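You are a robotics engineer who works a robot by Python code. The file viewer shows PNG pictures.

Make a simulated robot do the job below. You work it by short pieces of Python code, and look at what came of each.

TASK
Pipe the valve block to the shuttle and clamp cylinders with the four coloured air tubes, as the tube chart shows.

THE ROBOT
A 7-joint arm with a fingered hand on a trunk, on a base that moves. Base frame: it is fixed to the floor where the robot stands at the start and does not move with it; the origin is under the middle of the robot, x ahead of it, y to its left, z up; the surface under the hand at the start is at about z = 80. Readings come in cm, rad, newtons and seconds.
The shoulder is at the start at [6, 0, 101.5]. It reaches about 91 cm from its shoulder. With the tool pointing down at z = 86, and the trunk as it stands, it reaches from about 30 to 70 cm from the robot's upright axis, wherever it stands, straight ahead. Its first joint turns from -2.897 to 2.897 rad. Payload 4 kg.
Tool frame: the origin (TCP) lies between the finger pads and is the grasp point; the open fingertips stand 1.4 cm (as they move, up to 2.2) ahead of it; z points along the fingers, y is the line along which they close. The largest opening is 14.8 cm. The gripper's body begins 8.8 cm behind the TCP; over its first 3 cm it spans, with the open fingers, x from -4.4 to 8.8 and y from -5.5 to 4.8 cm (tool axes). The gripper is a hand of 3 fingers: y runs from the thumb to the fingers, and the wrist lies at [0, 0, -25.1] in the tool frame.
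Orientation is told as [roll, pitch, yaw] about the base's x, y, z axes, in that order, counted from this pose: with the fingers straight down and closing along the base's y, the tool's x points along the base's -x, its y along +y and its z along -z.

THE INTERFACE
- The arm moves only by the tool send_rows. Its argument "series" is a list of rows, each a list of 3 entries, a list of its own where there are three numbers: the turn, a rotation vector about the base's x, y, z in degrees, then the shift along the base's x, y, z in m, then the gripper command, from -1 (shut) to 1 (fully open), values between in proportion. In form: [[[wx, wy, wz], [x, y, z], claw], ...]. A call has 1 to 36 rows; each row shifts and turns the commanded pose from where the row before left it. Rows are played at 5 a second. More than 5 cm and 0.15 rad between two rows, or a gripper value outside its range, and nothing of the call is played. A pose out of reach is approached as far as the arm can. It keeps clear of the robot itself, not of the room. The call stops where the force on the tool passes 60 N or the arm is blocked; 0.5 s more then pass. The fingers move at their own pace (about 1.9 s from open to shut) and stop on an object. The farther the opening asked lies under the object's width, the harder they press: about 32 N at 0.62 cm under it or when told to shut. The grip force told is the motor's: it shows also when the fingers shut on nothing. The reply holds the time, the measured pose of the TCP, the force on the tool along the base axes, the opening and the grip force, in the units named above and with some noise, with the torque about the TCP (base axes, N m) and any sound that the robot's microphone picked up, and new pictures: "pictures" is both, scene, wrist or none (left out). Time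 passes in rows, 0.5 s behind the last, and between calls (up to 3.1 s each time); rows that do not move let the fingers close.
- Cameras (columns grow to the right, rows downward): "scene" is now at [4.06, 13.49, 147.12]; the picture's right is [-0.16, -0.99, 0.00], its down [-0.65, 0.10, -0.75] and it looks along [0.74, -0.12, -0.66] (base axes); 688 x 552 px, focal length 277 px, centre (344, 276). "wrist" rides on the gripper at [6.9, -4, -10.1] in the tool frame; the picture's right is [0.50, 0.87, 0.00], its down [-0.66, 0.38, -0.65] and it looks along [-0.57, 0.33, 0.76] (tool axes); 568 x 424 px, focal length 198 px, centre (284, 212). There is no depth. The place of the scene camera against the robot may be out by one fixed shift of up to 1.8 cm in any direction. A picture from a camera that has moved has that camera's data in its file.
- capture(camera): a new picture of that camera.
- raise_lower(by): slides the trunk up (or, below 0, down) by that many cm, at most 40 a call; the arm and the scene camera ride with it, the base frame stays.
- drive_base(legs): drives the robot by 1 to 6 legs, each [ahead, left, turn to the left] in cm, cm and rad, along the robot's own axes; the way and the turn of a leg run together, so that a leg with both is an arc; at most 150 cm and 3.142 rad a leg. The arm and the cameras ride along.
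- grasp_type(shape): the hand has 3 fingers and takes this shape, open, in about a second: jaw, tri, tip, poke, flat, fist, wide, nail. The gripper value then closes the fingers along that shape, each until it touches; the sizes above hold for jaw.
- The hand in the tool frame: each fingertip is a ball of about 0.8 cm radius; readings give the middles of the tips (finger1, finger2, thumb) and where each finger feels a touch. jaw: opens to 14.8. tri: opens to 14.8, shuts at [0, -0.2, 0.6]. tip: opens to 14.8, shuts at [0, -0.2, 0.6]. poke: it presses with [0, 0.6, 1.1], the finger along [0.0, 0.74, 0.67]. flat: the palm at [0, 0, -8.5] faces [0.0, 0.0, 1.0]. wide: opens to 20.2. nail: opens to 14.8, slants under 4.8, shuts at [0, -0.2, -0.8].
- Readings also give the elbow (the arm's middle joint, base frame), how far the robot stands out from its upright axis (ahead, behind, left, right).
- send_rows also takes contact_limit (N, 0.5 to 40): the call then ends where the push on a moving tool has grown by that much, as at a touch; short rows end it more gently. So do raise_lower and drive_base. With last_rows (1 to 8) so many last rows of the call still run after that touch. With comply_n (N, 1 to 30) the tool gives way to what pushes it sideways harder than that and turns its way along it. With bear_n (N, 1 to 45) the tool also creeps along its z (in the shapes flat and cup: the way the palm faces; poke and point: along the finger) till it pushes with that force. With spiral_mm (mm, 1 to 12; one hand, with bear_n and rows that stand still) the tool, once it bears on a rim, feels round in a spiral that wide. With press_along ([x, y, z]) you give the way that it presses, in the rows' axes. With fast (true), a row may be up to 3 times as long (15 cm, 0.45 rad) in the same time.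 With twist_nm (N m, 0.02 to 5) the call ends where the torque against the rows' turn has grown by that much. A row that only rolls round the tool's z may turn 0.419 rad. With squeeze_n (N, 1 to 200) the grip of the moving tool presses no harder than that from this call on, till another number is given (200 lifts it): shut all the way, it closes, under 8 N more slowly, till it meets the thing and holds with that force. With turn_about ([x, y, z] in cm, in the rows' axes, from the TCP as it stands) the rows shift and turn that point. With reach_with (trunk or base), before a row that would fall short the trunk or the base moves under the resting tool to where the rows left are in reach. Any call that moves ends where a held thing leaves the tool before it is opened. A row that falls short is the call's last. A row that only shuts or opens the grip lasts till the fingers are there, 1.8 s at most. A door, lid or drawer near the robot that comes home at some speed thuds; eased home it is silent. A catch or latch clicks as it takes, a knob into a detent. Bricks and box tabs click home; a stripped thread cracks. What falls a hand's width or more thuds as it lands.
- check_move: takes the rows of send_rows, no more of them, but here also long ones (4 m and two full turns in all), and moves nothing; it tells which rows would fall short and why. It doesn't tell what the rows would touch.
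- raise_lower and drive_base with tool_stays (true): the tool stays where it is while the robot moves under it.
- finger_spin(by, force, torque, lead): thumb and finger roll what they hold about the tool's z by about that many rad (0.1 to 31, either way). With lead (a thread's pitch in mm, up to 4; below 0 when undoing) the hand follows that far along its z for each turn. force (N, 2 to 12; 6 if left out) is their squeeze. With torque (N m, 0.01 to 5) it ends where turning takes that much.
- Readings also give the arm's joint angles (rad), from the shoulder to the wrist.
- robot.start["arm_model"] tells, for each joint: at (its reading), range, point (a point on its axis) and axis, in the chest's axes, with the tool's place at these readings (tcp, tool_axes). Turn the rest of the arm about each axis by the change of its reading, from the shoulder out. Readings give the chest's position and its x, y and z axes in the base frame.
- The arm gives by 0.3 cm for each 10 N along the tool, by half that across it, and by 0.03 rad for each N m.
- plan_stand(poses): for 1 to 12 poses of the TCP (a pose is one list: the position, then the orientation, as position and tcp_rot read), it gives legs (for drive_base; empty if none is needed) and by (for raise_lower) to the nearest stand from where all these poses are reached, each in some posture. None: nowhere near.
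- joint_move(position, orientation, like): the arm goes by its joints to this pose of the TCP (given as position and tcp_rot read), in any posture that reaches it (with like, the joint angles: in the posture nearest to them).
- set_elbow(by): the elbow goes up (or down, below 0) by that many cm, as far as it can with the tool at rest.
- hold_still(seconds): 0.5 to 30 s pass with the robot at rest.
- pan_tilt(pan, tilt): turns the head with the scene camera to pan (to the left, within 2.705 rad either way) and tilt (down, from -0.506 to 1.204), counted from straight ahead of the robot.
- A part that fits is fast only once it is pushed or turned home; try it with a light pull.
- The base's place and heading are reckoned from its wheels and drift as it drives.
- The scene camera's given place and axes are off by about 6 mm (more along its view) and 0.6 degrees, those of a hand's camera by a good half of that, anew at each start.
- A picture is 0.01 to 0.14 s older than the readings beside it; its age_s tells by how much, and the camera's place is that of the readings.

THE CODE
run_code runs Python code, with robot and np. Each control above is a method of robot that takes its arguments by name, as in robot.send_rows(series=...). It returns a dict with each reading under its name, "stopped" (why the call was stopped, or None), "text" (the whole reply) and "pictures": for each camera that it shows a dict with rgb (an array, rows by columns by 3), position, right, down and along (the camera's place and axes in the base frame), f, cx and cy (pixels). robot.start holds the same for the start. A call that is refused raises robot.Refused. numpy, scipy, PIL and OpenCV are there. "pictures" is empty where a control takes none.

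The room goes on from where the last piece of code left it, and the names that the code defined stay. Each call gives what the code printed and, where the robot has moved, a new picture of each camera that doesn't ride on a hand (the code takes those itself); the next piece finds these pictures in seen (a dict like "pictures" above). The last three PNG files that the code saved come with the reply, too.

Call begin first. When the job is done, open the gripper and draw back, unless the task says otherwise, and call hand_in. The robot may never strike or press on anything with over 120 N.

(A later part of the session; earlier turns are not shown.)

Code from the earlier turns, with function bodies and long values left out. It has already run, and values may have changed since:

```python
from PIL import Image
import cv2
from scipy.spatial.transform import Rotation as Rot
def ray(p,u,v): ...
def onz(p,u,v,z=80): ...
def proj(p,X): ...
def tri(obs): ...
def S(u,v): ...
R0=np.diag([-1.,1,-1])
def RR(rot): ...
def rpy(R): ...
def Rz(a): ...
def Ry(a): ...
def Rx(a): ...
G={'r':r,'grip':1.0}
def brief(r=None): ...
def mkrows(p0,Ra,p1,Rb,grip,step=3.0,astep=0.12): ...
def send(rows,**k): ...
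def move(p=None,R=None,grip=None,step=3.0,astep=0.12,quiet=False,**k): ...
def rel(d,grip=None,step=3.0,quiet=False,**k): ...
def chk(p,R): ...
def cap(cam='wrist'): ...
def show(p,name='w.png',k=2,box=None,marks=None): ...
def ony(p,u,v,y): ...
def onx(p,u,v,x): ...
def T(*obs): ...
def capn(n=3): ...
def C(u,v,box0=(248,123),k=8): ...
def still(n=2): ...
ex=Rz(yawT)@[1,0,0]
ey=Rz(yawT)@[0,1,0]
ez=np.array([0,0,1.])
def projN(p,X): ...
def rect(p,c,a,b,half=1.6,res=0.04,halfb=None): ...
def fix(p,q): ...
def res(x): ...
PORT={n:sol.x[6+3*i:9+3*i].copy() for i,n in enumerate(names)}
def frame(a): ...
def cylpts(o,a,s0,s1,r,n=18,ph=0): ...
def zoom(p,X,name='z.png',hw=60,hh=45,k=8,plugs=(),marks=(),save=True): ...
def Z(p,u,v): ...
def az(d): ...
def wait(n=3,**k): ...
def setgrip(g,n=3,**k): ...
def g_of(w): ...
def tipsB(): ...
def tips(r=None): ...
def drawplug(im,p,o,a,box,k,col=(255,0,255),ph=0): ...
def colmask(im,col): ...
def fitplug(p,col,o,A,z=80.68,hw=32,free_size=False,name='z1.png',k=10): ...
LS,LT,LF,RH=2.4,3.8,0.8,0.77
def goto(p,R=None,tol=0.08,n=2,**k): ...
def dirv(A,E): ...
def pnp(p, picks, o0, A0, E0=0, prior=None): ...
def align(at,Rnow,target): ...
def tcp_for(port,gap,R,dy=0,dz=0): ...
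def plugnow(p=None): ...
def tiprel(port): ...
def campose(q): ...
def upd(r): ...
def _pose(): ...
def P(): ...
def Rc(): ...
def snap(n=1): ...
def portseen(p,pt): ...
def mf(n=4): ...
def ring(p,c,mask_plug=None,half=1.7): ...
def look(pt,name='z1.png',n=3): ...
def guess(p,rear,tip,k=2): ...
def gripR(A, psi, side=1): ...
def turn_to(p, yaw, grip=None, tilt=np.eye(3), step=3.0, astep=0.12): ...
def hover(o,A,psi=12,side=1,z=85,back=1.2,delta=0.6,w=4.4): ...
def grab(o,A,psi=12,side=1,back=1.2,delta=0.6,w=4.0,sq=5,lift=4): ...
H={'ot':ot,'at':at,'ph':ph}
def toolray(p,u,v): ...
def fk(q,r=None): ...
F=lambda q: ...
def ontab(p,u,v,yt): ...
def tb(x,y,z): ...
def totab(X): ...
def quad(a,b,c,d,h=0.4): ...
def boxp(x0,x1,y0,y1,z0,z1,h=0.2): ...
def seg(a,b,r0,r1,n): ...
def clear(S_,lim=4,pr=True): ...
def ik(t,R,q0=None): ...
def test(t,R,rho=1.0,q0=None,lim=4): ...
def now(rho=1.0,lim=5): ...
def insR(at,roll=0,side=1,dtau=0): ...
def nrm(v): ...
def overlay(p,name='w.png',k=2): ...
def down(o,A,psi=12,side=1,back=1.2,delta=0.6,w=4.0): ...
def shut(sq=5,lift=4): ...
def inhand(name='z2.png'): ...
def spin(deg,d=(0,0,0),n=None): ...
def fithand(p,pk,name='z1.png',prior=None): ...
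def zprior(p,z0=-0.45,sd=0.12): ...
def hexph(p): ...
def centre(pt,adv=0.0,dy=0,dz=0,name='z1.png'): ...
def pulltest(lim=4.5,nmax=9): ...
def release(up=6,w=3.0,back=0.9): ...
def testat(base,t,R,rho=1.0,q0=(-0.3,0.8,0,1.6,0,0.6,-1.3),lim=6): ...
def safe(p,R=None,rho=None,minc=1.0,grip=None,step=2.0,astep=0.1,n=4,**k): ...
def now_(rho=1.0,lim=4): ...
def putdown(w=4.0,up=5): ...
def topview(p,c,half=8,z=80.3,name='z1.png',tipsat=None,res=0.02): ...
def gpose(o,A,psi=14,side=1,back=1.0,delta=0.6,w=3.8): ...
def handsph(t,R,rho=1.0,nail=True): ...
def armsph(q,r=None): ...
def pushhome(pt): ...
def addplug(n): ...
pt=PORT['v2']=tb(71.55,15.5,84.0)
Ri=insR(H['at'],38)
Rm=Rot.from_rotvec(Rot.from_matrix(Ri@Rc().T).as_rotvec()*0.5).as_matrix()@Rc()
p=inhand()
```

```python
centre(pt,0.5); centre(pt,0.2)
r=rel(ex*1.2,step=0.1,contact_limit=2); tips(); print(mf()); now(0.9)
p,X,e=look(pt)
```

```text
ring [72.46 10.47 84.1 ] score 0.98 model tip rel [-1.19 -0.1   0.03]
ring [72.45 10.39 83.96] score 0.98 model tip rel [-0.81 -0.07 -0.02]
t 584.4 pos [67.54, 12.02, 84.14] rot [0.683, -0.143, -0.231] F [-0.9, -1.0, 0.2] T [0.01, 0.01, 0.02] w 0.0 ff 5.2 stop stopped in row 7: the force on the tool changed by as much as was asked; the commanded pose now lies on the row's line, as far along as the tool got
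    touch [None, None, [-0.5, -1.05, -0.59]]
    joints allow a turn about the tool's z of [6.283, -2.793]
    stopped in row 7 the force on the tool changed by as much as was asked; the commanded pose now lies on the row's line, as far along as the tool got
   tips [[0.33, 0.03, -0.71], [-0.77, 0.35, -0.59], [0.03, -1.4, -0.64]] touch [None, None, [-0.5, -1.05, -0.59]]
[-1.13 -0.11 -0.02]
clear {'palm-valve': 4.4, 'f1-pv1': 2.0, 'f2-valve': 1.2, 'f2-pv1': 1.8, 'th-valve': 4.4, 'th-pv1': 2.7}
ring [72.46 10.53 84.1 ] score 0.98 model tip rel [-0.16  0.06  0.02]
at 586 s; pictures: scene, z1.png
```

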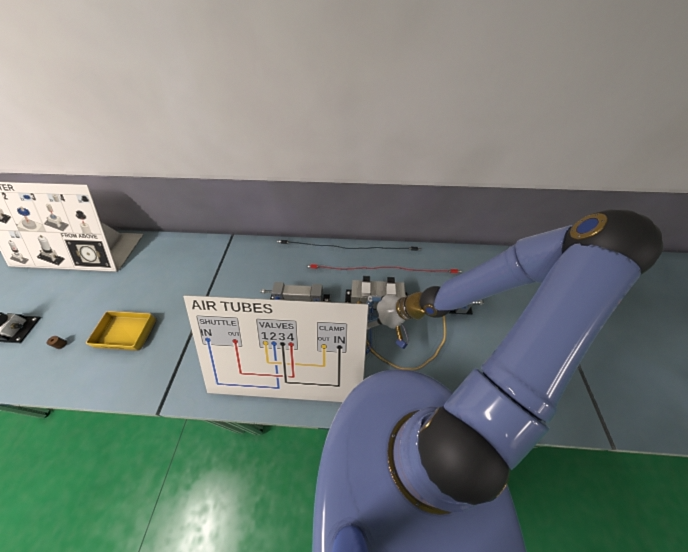

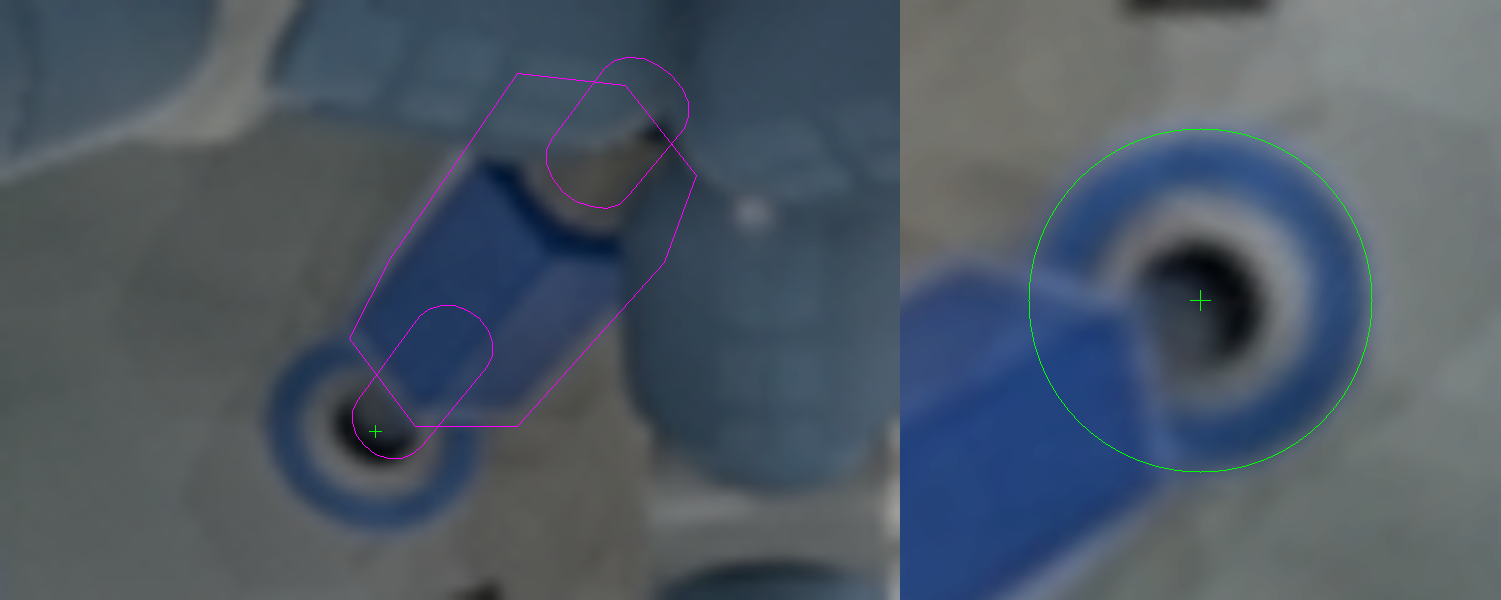

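```python
rel(-ex*0.1-ey*0.07,quiet=True); print(mf())
r=rel(ex*0.8,step=0.1,contact_limit=2.5); tips(); print(mf()); now(0.9)
p,X,e=look(pt)
```

```text
[-0.05  0.03 -0.2 ]
t 588.9 pos [67.6, 12.0, 84.14] rot [0.683, -0.143, -0.231] F [-2.6, -0.1, -0.1] T [0.0, -0.01, -0.02] w 0.0 ff 8.8 stop stopped in row 5: the force on the tool changed by as much as was asked; the commanded pose now lies on the row's line, as far along as the tool got
    touch [None, None, [-0.5, -0.88, -0.56]]
    joints allow a turn about the tool's z of [6.283, -2.793]
    stopped in row 5 the force on the tool changed by as much as was asked; the commanded pose now lies on the row's line, as far along as the tool got
   tips [[0.36, -0.1, -0.67], [-0.68, 0.27, -0.58], [0.08, -1.41, -0.79]] touch [None, None, [-0.5, -0.88, -0.56]]
[-1.81 -0.2   0.04]
clear {'palm-valve': 4.5, 'f1-pv1': 2.1, 'f2-valve': 1.3, 'f2-pv1': 2.0, 'th-valve': 4.4, 'th-pv1': 2.8}
ring [72.46 10.49 84.12] score 0.98 model tip rel [-0.21 -0.03  0.01]
at 590 s; pictures: scene, z1.png
```

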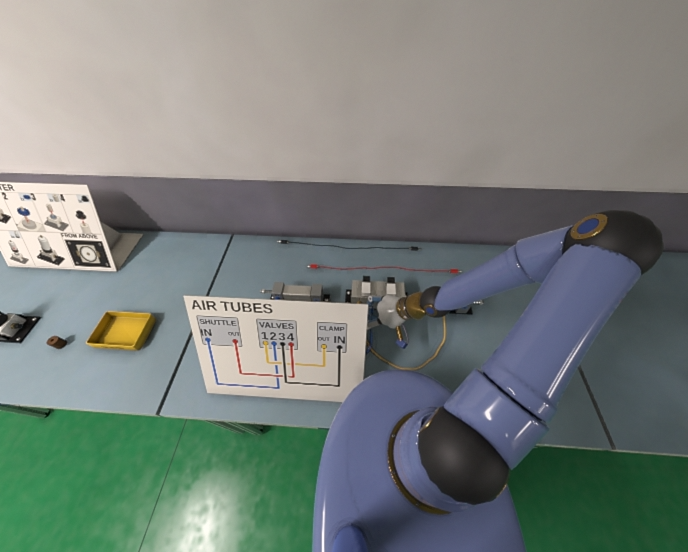

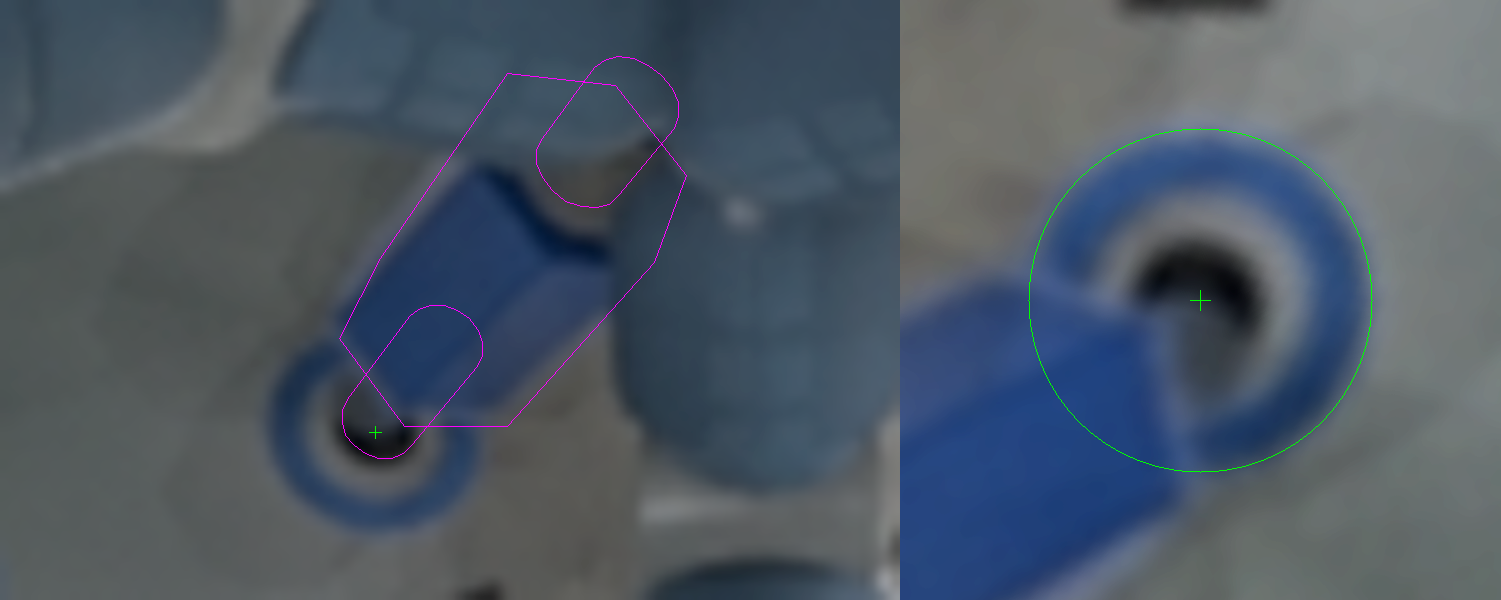

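```python
rel(-ex*0.3,quiet=True); p1,X,e=look(pt,'z2.png')
rel(ez*0.2,quiet=True); print(mf())
r=rel(ex*0.9,step=0.1,contact_limit=2.0); tips(); print(mf()); now(0.9)
p,X,e=look(pt)
```

```text
ring [72.46 10.53 83.82] score 0.98 model tip rel [-0.41 -0.11  0.09]
[-0.06 -0.   -0.21]
t 593.7 pos [67.82, 11.89, 84.37] rot [0.683, -0.143, -0.231] F [-1.1, -0.1, 0.3] T [0.01, 0.06, 0.0] w 0.0 ff 9.7 stop stopped in row 7: the force on the tool changed by as much as was asked; the commanded pose now lies on the row's line, as far along as the tool got
    touch [None, None, [-0.53, -0.87, -0.59]]
    joints allow a turn about the tool's z of [6.283, -2.793]
    stopped in row 7 the force on the tool changed by as much as was asked; the commanded pose now lies on the row's line, as far along as the tool got
   tips [[0.36, -0.1, -0.67], [-0.68, 0.27, -0.58], [0.08, -1.41, -0.79]] touch [None, None, [-0.53, -0.87, -0.59]]
[-0.32 -0.01 -0.2 ]
clear {'palm-valve': 4.3, 'f1-valve': 4.8, 'f1-pv1': 2.1, 'f2-valve': 1.1, 'f2-pv1': 2.0, 'th-valve': 4.1, 'th-pv1': 2.8}
ring [72.45 10.39 84.08] score 0.98 model tip rel [ 0.12 -0.01  0.23]
at 595 s; pictures: scene, z2.png, z1.png
```

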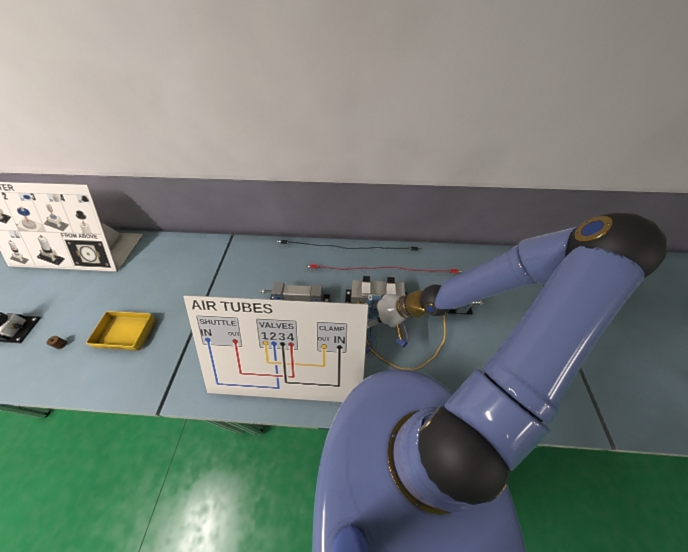

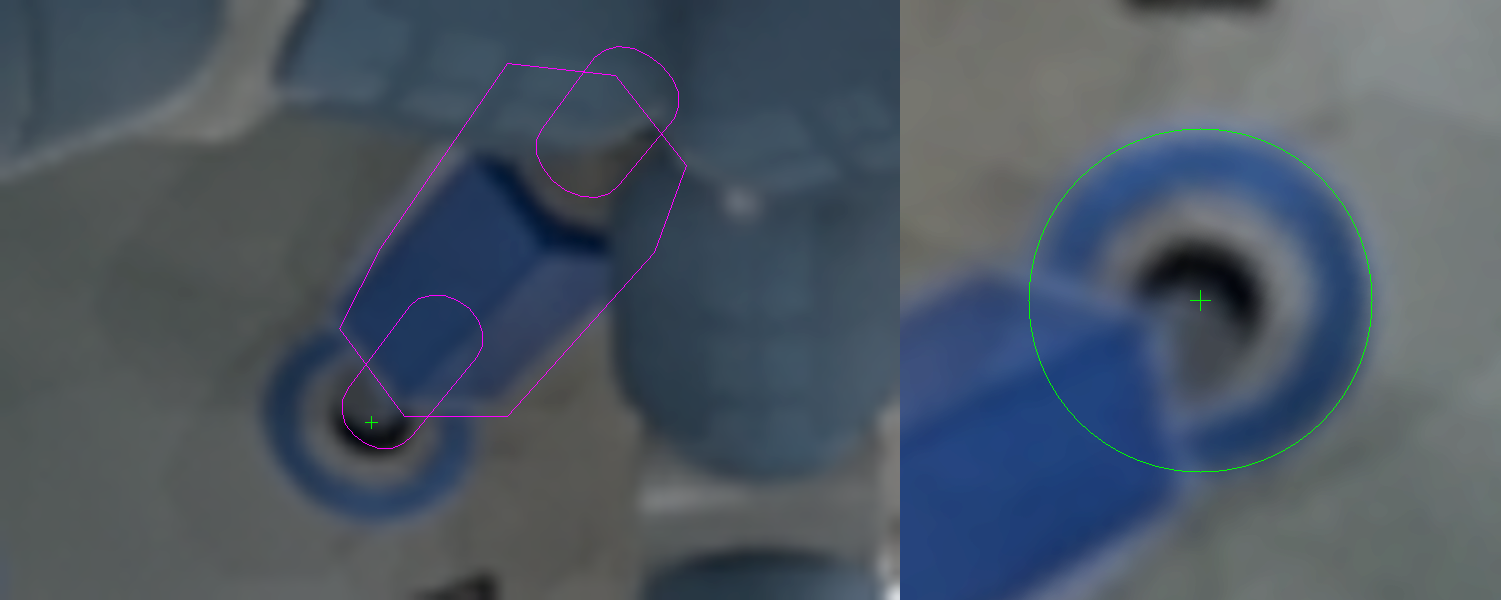

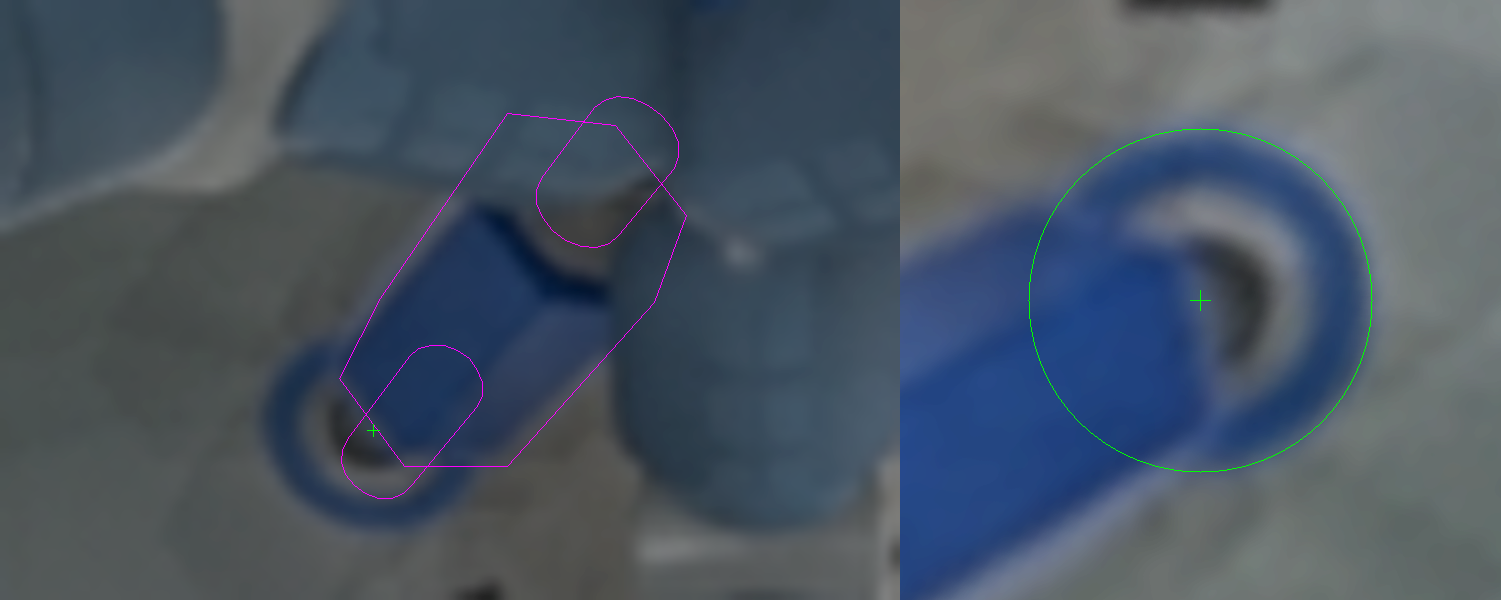

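```python
pushhome(pt)
```

```text
t 597.7 pos [68.28, 11.84, 84.46] rot [0.68, -0.144, -0.232] F [-4.1, -0.1, 0.7] T [-0.03, -0.01, -0.04] w 0.0 ff 14.9 stop stopped in row 10: the force on the tool changed by as much as was asked; the commanded pose now lies on the row's line, as far along as the tool got
    touch [None, None, [-0.43, -0.91, -0.59]]
    joints allow a turn about the tool's z of [6.283, -2.793]
    stopped in row 10 the force on the tool changed by as much as was asked; the commanded pose now lies on the row's line, as far along as the tool got
   tips [[0.31, -0.25, -0.77], [-0.54, 0.33, -0.75], [0.04, -1.36, -0.74]] touch [None, None, [-0.43, -0.91, -0.59]]
[-4.04 -0.71 -0.79] {'palm-valve': 4.0, 'f1-pv1': 1.9, 'f2-valve': 0.8, 'f2-pv1': 1.8, 'th-valve': 3.7, 'th-pv1': 2.8}
t 600.7 pos [68.49, 11.85, 84.42] rot [0.681, -0.139, -0.233] F [-8.5, 0.5, 0.3] T [0.02, -0.02, -0.07] w 0.0 ff 14.6 stop stopped in row 8: the force on the tool changed by as much as was asked; the commanded pose now lies on the row's line, as far along as the tool got
    touch [None, None, [-0.3, -0.99, -0.62]]
    joints allow a turn about the tool's z of [6.283, -2.793]
    stopped in row 8 the force on the tool changed by as much as was asked; the commanded pose now lies on the row's line, as far along as the tool got
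   tips [[0.31, -0.25, -0.77], [-0.54, 0.33, -0.75], [0.04, -1.36, -0.74]] touch [None, None, [-0.3, -0.99, -0.62]]
[-7.37 -0.79 -0.46] {'palm-valve': 3.8, 'f1-pv1': 2.0, 'f2-valve': 0.7, 'f2-pv1': 1.9, 'th-valve': 3.5, 'th-pv1': 2.9}
at 602 s; pictures: scene, z1.png
```

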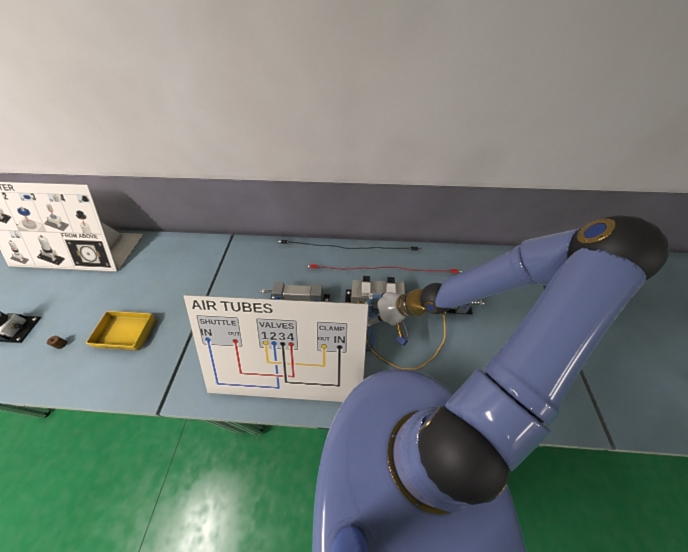

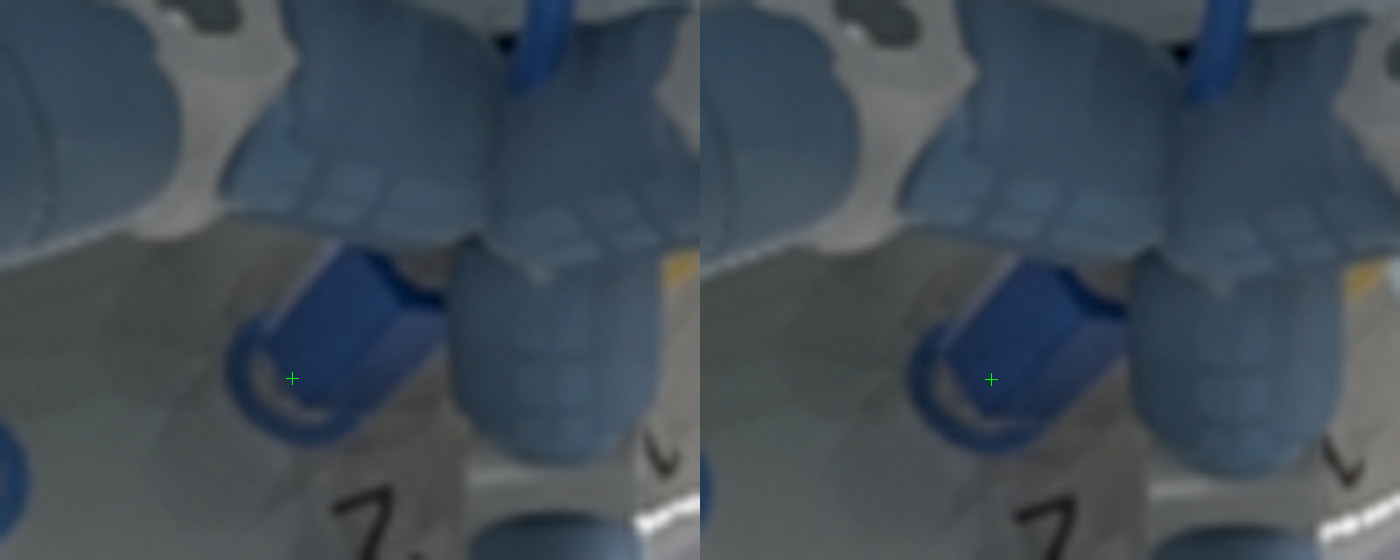

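```python
p=snap(4); X,sc_=ring(p,pt,plugnow(p)); print(X,sc_,pt)
_=zoom(p,pt-ex*1.5,'z2.png',hw=45,hh=37,k=12); print(p['box'],p['k'])
ims=[]
for d in (0.0,0.3,0.6):
    ims.append(zoom(p,pt-ex*1.5,hw=30,hh=30,k=8,plugs=[(pt-ex*(LS+d),ex,H['ph'])],save=False))
Image.fromarray(np.hstack(ims)).save('z1.png')
```

```text
[72.43 10.11 84.18] 0.4739883542060852 [72.46 10.47 84.  ]
(205, 180, 295, 254) 12
at 602 s; pictures: z2.png, z1.png
```

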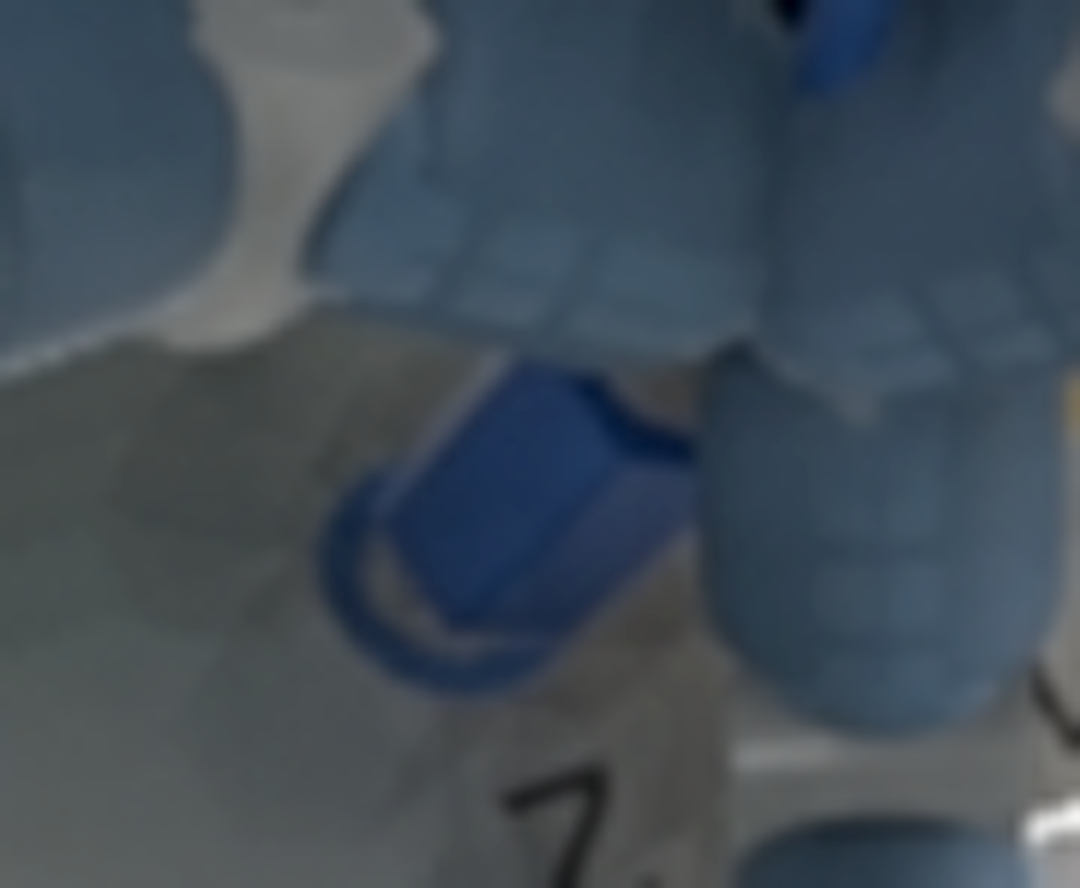

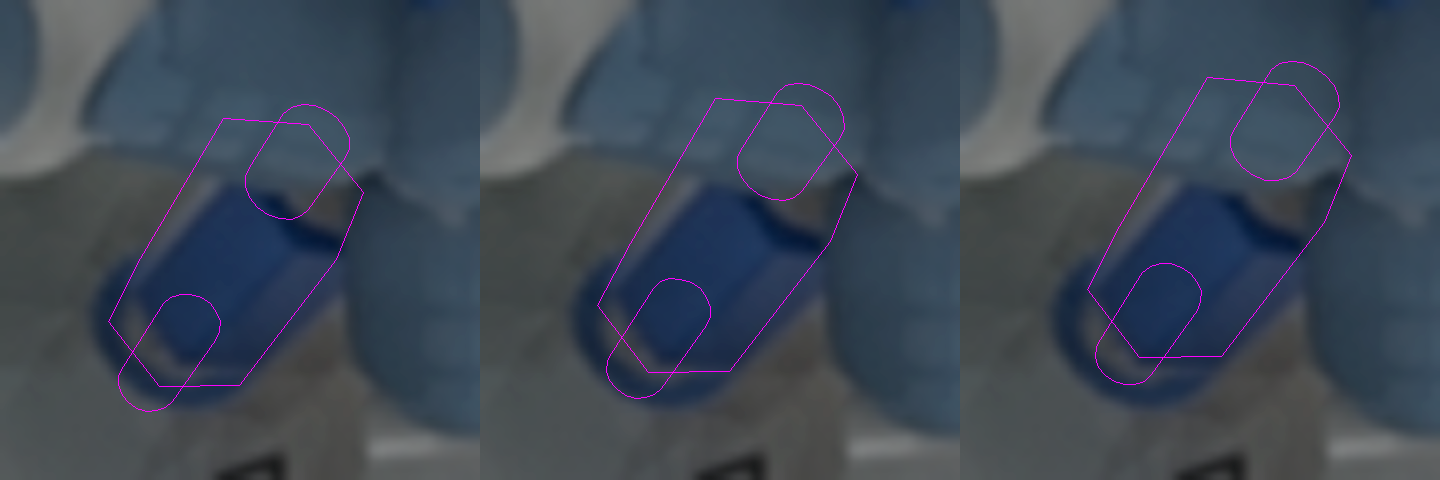

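```python
_=zoom(p,pt-ex*1.5,'z2.png',hw=45,hh=37,k=12)
def onaxis(x):
    a=dirv(x[3],x[4]); s=((pt-x[:3])@ex)/(a@ex); d=x[:3]+a*s-pt
    return [d@ey/0.08*0.4,d[2]/0.08*0.4]
o,a,ph,ot,at=pnp(p,[(LS,0,385,525),(LS,1,465,628),(LS,2,575,632),(0,1,618,445),(0,0,553,345)],pt-ex*3,-4,0,prior=onaxis)
d=o-pt; print('rear rel port',d@ex,d@ey,d[2])
im=zoom(p,pt-ex*1.5,'z1.png',hw=45,hh=37,k=12,plugs=[(o,a,ph)],marks=[pt]); print(mf())
```

```text
rear [69.63 10.87 84.21] az -5.9 el -4.4 rms 0.50 sd [0.13 0.07 0.06 0.76 0.69]
 in tool: rear [-1.29 -0.65 -0.09] axis [-0.97 -0.04  0.25] tip [-4.91 -0.8   0.87]
rear rel port -2.843666921144233 0.2038793053416801 0.21067071645155977
[-7.62 -0.32 -0.76]
at 603 s; pictures: scene, z2.png, z1.png
```

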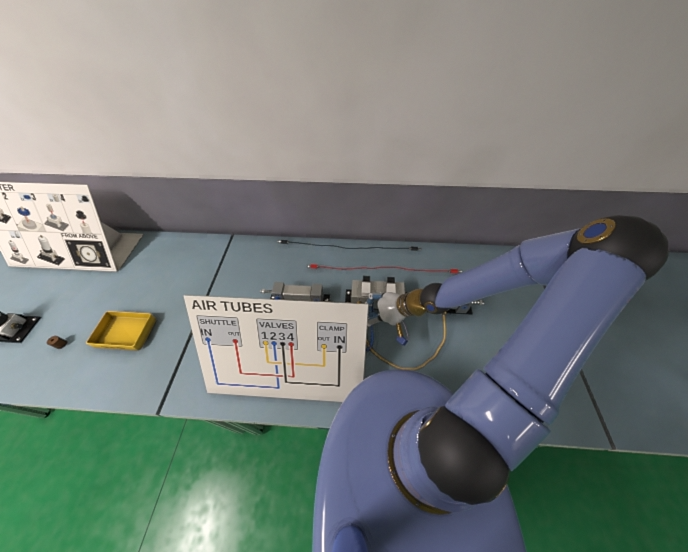

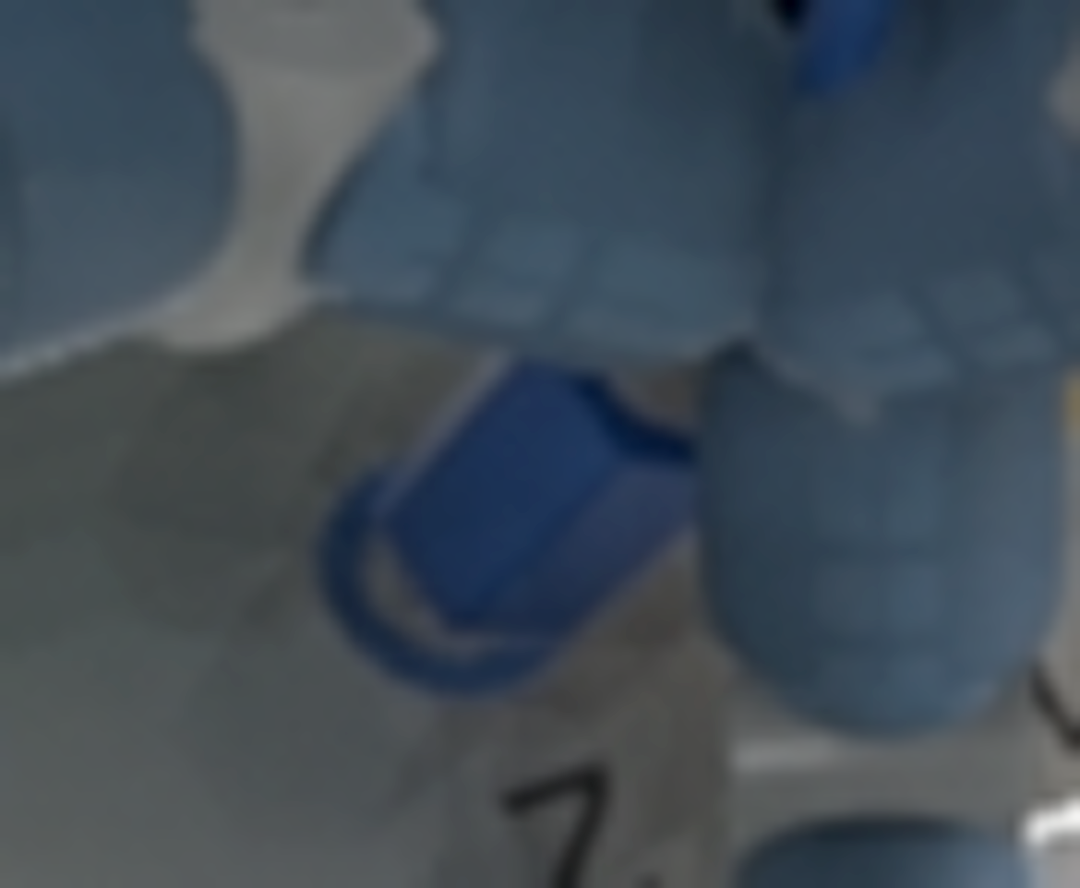

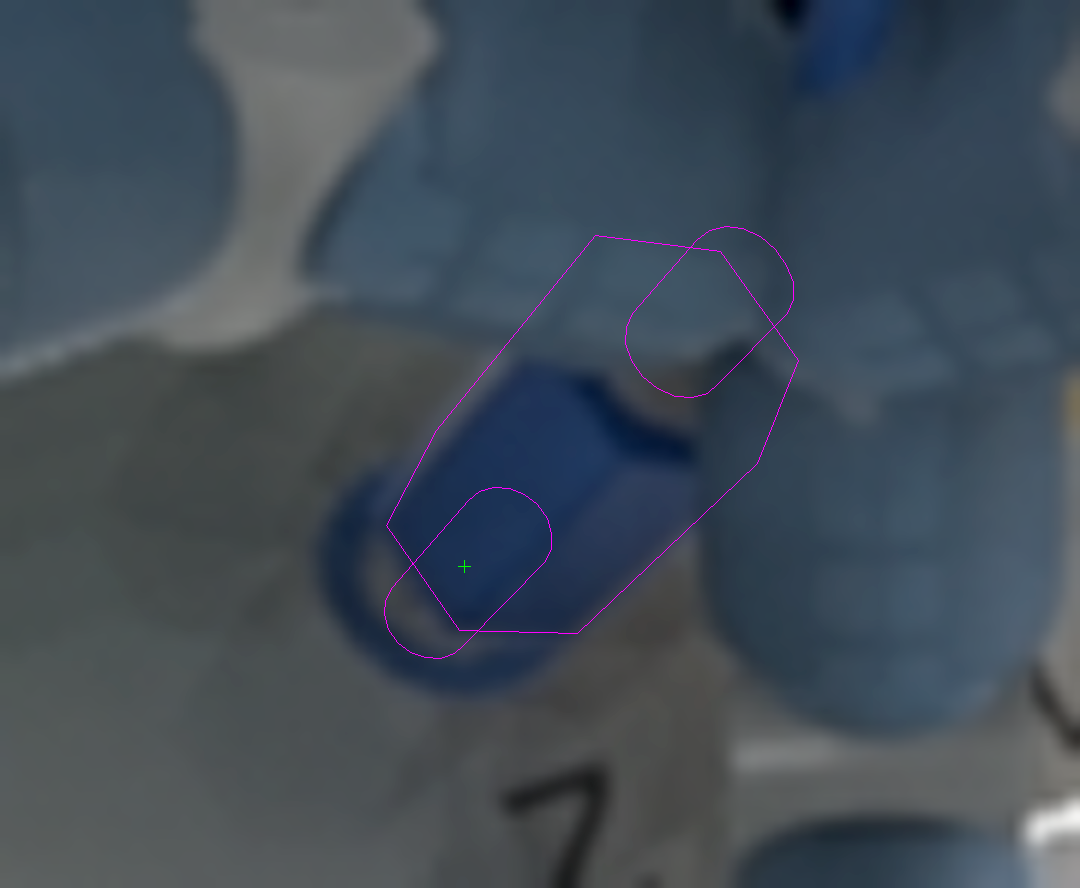

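```python
rel(-ex*0.2,quiet=True); print(mf())
rel(-ey*0.18-ez*0.27,quiet=True); f=mf(); print(f)
r=rel(ex*1.4,step=0.1,contact_limit=max(8,19+f[0])); tips(); print(mf(),now_(0.9))
p=snap(4); _=zoom(p,pt-ex*1.5,'z2.png',hw=45,hh=37,k=12,marks=[pt])
```

```text
[-3.26 -0.26 -0.51]
[-2.05  0.11  0.49]
t 613.0 pos [68.92, 11.52, 84.18] rot [0.68, -0.141, -0.235] F [-9.1, 0.9, -0.6] T [-0.01, 0.0, -0.1] w 0.0 ff 15.3 stop stopped in row 14: the force on the tool changed by as much as was asked; the commanded pose now lies on the row's line, as far along as the tool got
    touch [None, None, [-0.13, -0.78, -0.51]]
    joints allow a turn about the tool's z of [6.283, -2.793]
    heard snap
    stopped in row 14 the force on the tool changed by as much as was asked; the commanded pose now lies on the row's line, as far along as the tool got
   tips [[0.24, -0.17, -0.83], [-0.24, 0.27, -0.84], [-0.06, -1.17, -0.92]] touch [None, None, [-0.13, -0.78, -0.51]]
[-7.68 -0.08 -1.12] {'palm-valve': 3.1, 'f1-valve': 3.6, 'f1-pv1': 1.9, 'f2-valve': 0.1, 'f2-pv1': 1.8, 'th-valve': 2.9, 'th-pv1': 2.8}
at 614 s; pictures: scene, z2.png
```

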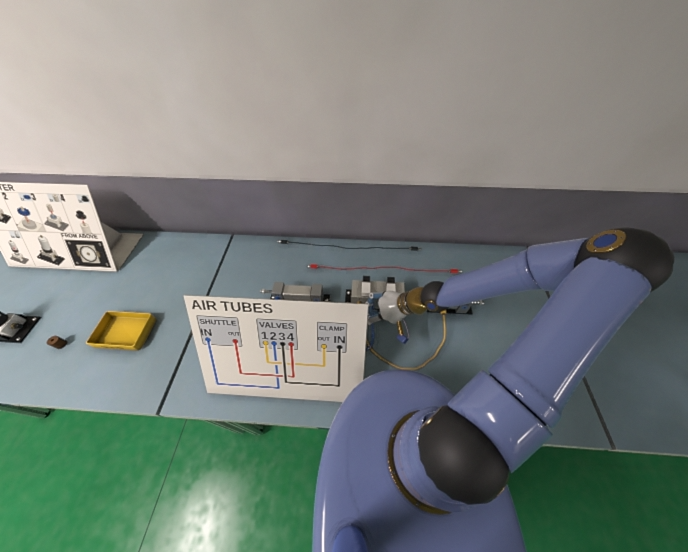

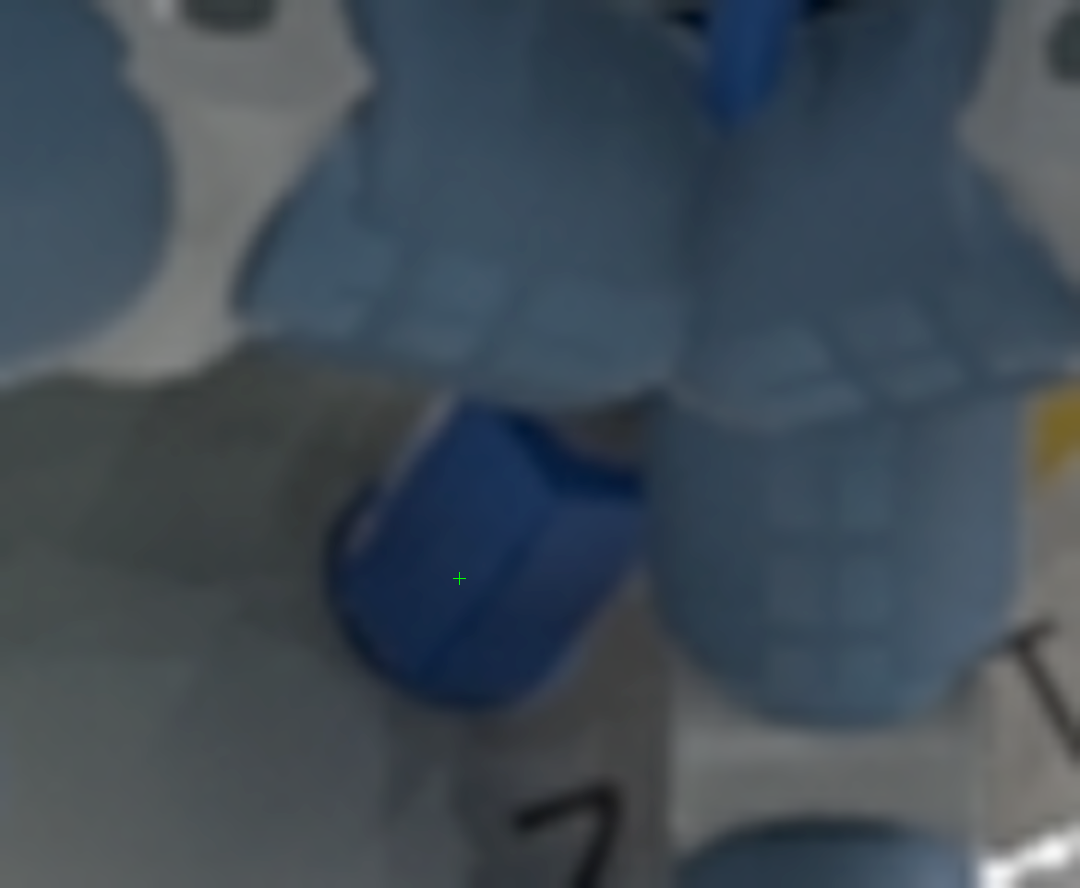

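```python
pulltest(); release(); addplug('v2')
p=snap(3); Image.fromarray(cv2.resize(p['rgb'],None,fx=2,fy=2,interpolation=cv2.INTER_CUBIC)).save('z1.png'); print(P(),G)
```

```text
[-2.89 -0.67 -0.97] [ 2.3  -0.05  0.39] [ 5.54 -0.5   0.23] 
   tips [[1.99, 1.16, -0.79], [-1.98, 1.12, -0.75], [-0.01, -2.29, -0.89]] touch None
clear {'f2-valve': 3.9}
[66.29  8.12 88.74] {'r': {'stopped': None, 'text': "clock: 625.1\nposition: [66.41, 8.17, 88.78]\ntcp_rot: [0.68, -0.147, -0.233]\nforce: [0.0, -0.3, 0.7]\nwrist_torque: [0.03, -0.01, 0.01]\ngrip_width: 2.94\nfinger_force: 0.0\nshape: nail\nfingertips: [[1.99, 1.16, -0.79], [-1.98, 1.12, -0.75], [-0.01, -2.29, -0.89]]\njoint angles: [1.299, 1.182, 1.087, 2.384, -1.285, 0.293, -0.688]\nelbow: [42.56, -26.89, 126.74]\njoints allow a turn about the tool's z of: [6.109, -2.443]\ntrunk travel left (down, up): [-59.0, 0.0]\nrobot x, y, heading: [24.98, 3.08, -0.007]\nstands out: [47.1, 34.9, 32.9, 37.9]\nchest position: [24.91, 2.99, 115.47]\nchest axes: [[1.0, -0.0076, 0.0001], [0.0076, 1.0, 0.0001], [-0.0001, -0.0001, 1.0]]\nhead pan, tilt: [-0.002, 0.949]", 'clock': 625.1, 'position': [66.41, 8.17, 88.78], 'tcp_rot': [0.68, -0.147, -0.233], 'force': [0.0, -0.3, 0.7], 'wrist_torque': [0.03, -0.01, 0.01], 'grip_width': 2.94, 'finger_force': 0.0, 'shape': 'nail', 'fingertips': [[1.99, 1.16, -0.79], [-1.98, 1.12, -0.75], [-0.01, -2.29, -0.89]], 'joint angles': [1.299, 1.182, 1.087, 2.384, -1.285, 0.293, -0.688], 'elbow': [42.56, -26.89, 126.74], "joints allow a turn about the tool's z of": [6.109, -2.443], 'trunk travel left (down, up)': [-59.0, 0.0], 'robot x, y, heading': [24.98, 3.08, -0.007], 'stands out': [47.1, 34.9, 32.9, 37.9], 'chest position': [24.91, 2.99, 115.47], 'chest axes': [[1.0, -0.0076, 0.0001], [0.0076, 1.0, 0.0001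], [-0.0001, -0.0001, 1.0]], 'head pan, tilt': [-0.002, 0.949], 'pictures': {}}, 'grip': -0.5945945945945946, 'im_jaw': array([[[ 60, 126,  85],
        [ 59, 124,  83],
        [ 58, 124,  82],
        ...,
        [ 68,  66,  65],
        [ 64,  63,  62],
        [ 66,  66,  64]],

       [[ 57, 124,  81],
        [ 59, 125,  82],
        [ 58, 124,  81],
        ...,
        [ 54,  52,  52],
        [ 42,  41,  40],
        [ 35,  35,  34]],

       [[ 57, 124,  80],
        [ 57, 123,  80],
        [ 58, 125,  81],
        ...,
        [ 26,  25,  25],
        [ 16,  16,  15],
        [  8,   9,   7]],

       ...,

       [[ 21,  30,  44],
        [ 21,  29,  44],
        [ 21,  27,  41],
        ...,
        [181, 184, 182],
        [182, 184, 183],
        [183, 184, 184]],

       [[ 22,  30,  46],
        [ 22,  30,  44],
        [ 22,  28,  41],
        ...,
        [183, 185, 184],
        [183, 184, 183],
        [182, 183, 183]],

       [[ 22,  29,  46],
        [ 21,  28,  43],
        [ 24,  30,  41],
        ...,
        [183, 184, 183],
        [183, 185, 183],
        [183, 184, 182]]], shape=(424, 568, 3), dtype=uint8), 'im_tri': array([[[ 66, 136,  91],
        [ 65, 136,  90],
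        [ 64, 136,  89],
        ...,
        [ 70,  70,  68],
        [ 67,  68,  66],
        [ 66,  68,  65]],

       [[ 63, 134,  89],
        [ 65, 137,  91],
        [ 64, 136,  90],
        ...,
        [ 57,  57,  55],
        [ 44,  44,  42],
        [ 35,  36,  34]],

       [[ 61, 133,  87],
        [ 63, 135,  89],
        [ 63, 136,  89],
        ...,
        [ 27,  27,  26],
        [ 18,  19,  18],
        [  8,   9,   8]],

       ...,

       [[ 21,  31,  47],
        [ 23,  32,  49],
        [ 23,  31,  47],
        ...,
        [199, 201, 200],
        [199, 201, 199],
        [198, 200, 198]],

       [[ 21,  30,  47],
        [ 23,  32,  48],
        [ 24,  31,  45],
        ...,
        [200, 202, 200],
        [199, 201, 199],
        [198, 201, 199]],

       [[ 23,  32,  47],
        [ 23,  32,  46],
        [ 27,  33,  46],
        ...,
        [200, 201, 200],
        [199, 200, 199],
        [199, 202, 200]]], shape=(424, 568, 3), dtype=uint8), 'im_tip': array([[[ 62, 127,  85],
        [ 61, 127,  84],
        [ 59, 125,  83],
        ...,
        [ 64,  65,  63],
        [ 62,  63,  62],
        [ 62,  63,  61]],

       [[ 60, 127,  83],
        [ 60, 127,  84],
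        [ 60, 127,  84],
        ...,
        [ 50,  50,  49],
        [ 40,  41,  39],
        [ 31,  31,  30]],

       [[ 57, 126,  80],
        [ 59, 128,  83],
        [ 58, 126,  83],
        ...,
        [ 25,  25,  24],
        [ 15,  16,  14],
        [  9,  10,   8]],

       ...,

       [[ 20,  30,  46],
        [ 20,  30,  45],
        [ 21,  30,  44],
        ...,
        [186, 189, 187],
        [185, 188, 187],
        [186, 188, 188]],

       [[ 20,  31,  45],
        [ 21,  31,  45],
        [ 21,  30,  42],
        ...,
        [185, 188, 187],
        [186, 189, 188],
        [186, 188, 187]],

       [[ 19,  30,  45],
        [ 20,  31,  44],
        [ 22,  30,  41],
        ...,
        [186, 187, 187],
        [185, 188, 186],
        [184, 187, 185]]], shape=(424, 568, 3), dtype=uint8), 'im_nail': array([[[ 58, 124,  83],
        [ 57, 123,  82],
        [ 57, 123,  81],
        ...,
        [ 66,  64,  63],
        [ 64,  62,  61],
        [ 65,  64,  64]],

       [[ 57, 123,  81],
        [ 58, 123,  82],
        [ 57, 122,  81],
        ...,
        [ 53,  51,  50],
        [ 42,  42,  40],
        [ 34,  33,  34]],

       [[ 57, 122,  81],
        [ 57, 122,  81],
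        [ 57, 123,  81],
        ...,
        [ 25,  24,  23],
        [ 14,  14,  13],
        [  9,   9,   9]],

       ...,

       [[ 19,  27,  43],
        [ 19,  27,  42],
        [ 18,  26,  40],
        ...,
        [179, 181, 180],
        [181, 183, 181],
        [181, 182, 180]],

       [[ 20,  28,  43],
        [ 20,  27,  41],
        [ 21,  27,  40],
        ...,
        [179, 182, 180],
        [179, 182, 180],
        [181, 183, 181]],

       [[ 21,  29,  43],
        [ 20,  27,  41],
        [ 24,  29,  41],
        ...,
        [179, 182, 181],
        [180, 183, 181],
        [180, 183, 181]]], shape=(424, 568, 3), dtype=uint8), 'pose': (array([66.29,  8.12, 88.74]), array([[-0.96,  0.09,  0.26],
       [ 0.23,  0.78,  0.59],
       [-0.15,  0.62, -0.77]])), 'yaw': 0, 'side': 1, 'i1': array([[[118, 134, 142],
        [118, 134, 142],
        [117, 133, 142],
        ...,
        [ 42,  49,  52],
        [ 42,  49,  52],
        [ 42,  49,  52]],

       [[118, 134, 142],
        [118, 134, 142],
        [117, 133, 142],
        ...,
        [ 42,  49,  52],
        [ 42,  49,  52],
        [ 42,  49,  52]],

       [[117, 133, 142],
        [117, 133, 142],
        [117, 133, 142],
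        ...,
        [ 42,  49,  52],
        [ 42,  49,  52],
        [ 42,  49,  52]],

       ...,

       [[101, 116, 122],
        [101, 116, 122],
        [101, 116, 122],
        ...,
        [ 49,  54,  56],
        [ 50,  55,  57],
        [ 50,  55,  57]],

       [[102, 117, 122],
        [102, 117, 122],
        [101, 116, 122],
        ...,
        [ 50,  56,  59],
        [ 52,  56,  59],
        [ 52,  56,  59]],

       [[102, 117, 122],
        [102, 117, 122],
        [101, 116, 122],
        ...,
        [ 50,  56,  59],
        [ 52,  56,  59],
        [ 52,  56,  59]]], shape=(720, 960, 3), dtype=uint8)}
at 625 s; pictures: scene, z1.png
```

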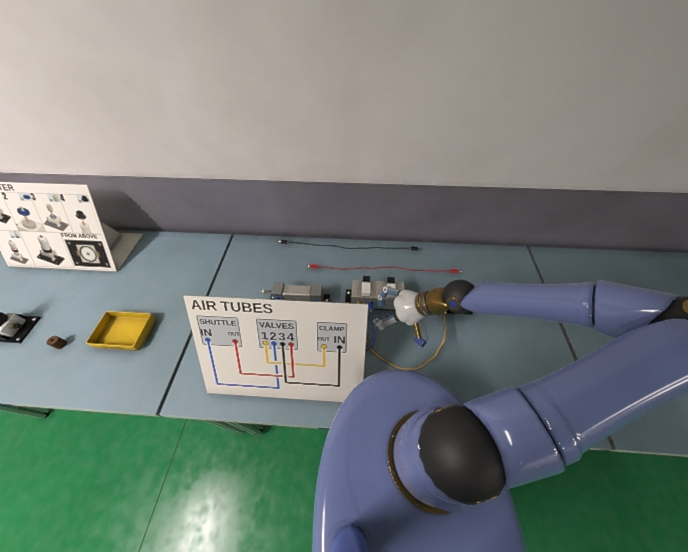

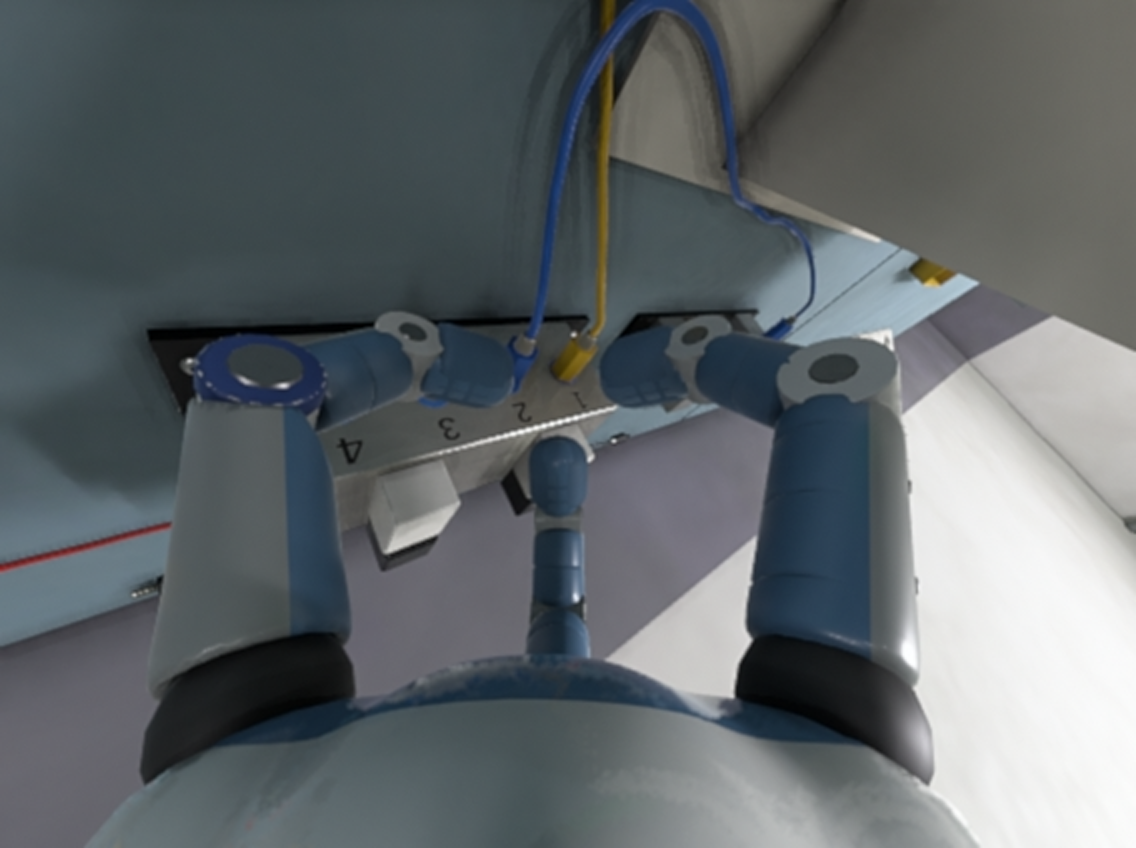

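```python
safe([68,2,98],Rz(-13)@R0,step=2.5)
safe([84,-6,98],Ry(-15)@Rz(0)@R0,step=3); G['yaw']=0
p=snap(2); show(p,'z1.png')
topview(p,[93,-8],half=16,res=0.04,name='z2.png')
```

```text
at [67.8   2.32 98.02] path {} | now {} elbow [45.87, -15.55, 139.36] 
at [84.11 -6.25 98.09] path {} | now {} elbow [49.62, -18.77, 133.02]
at 629 s; pictures: scene, z1.png, z2.png
```

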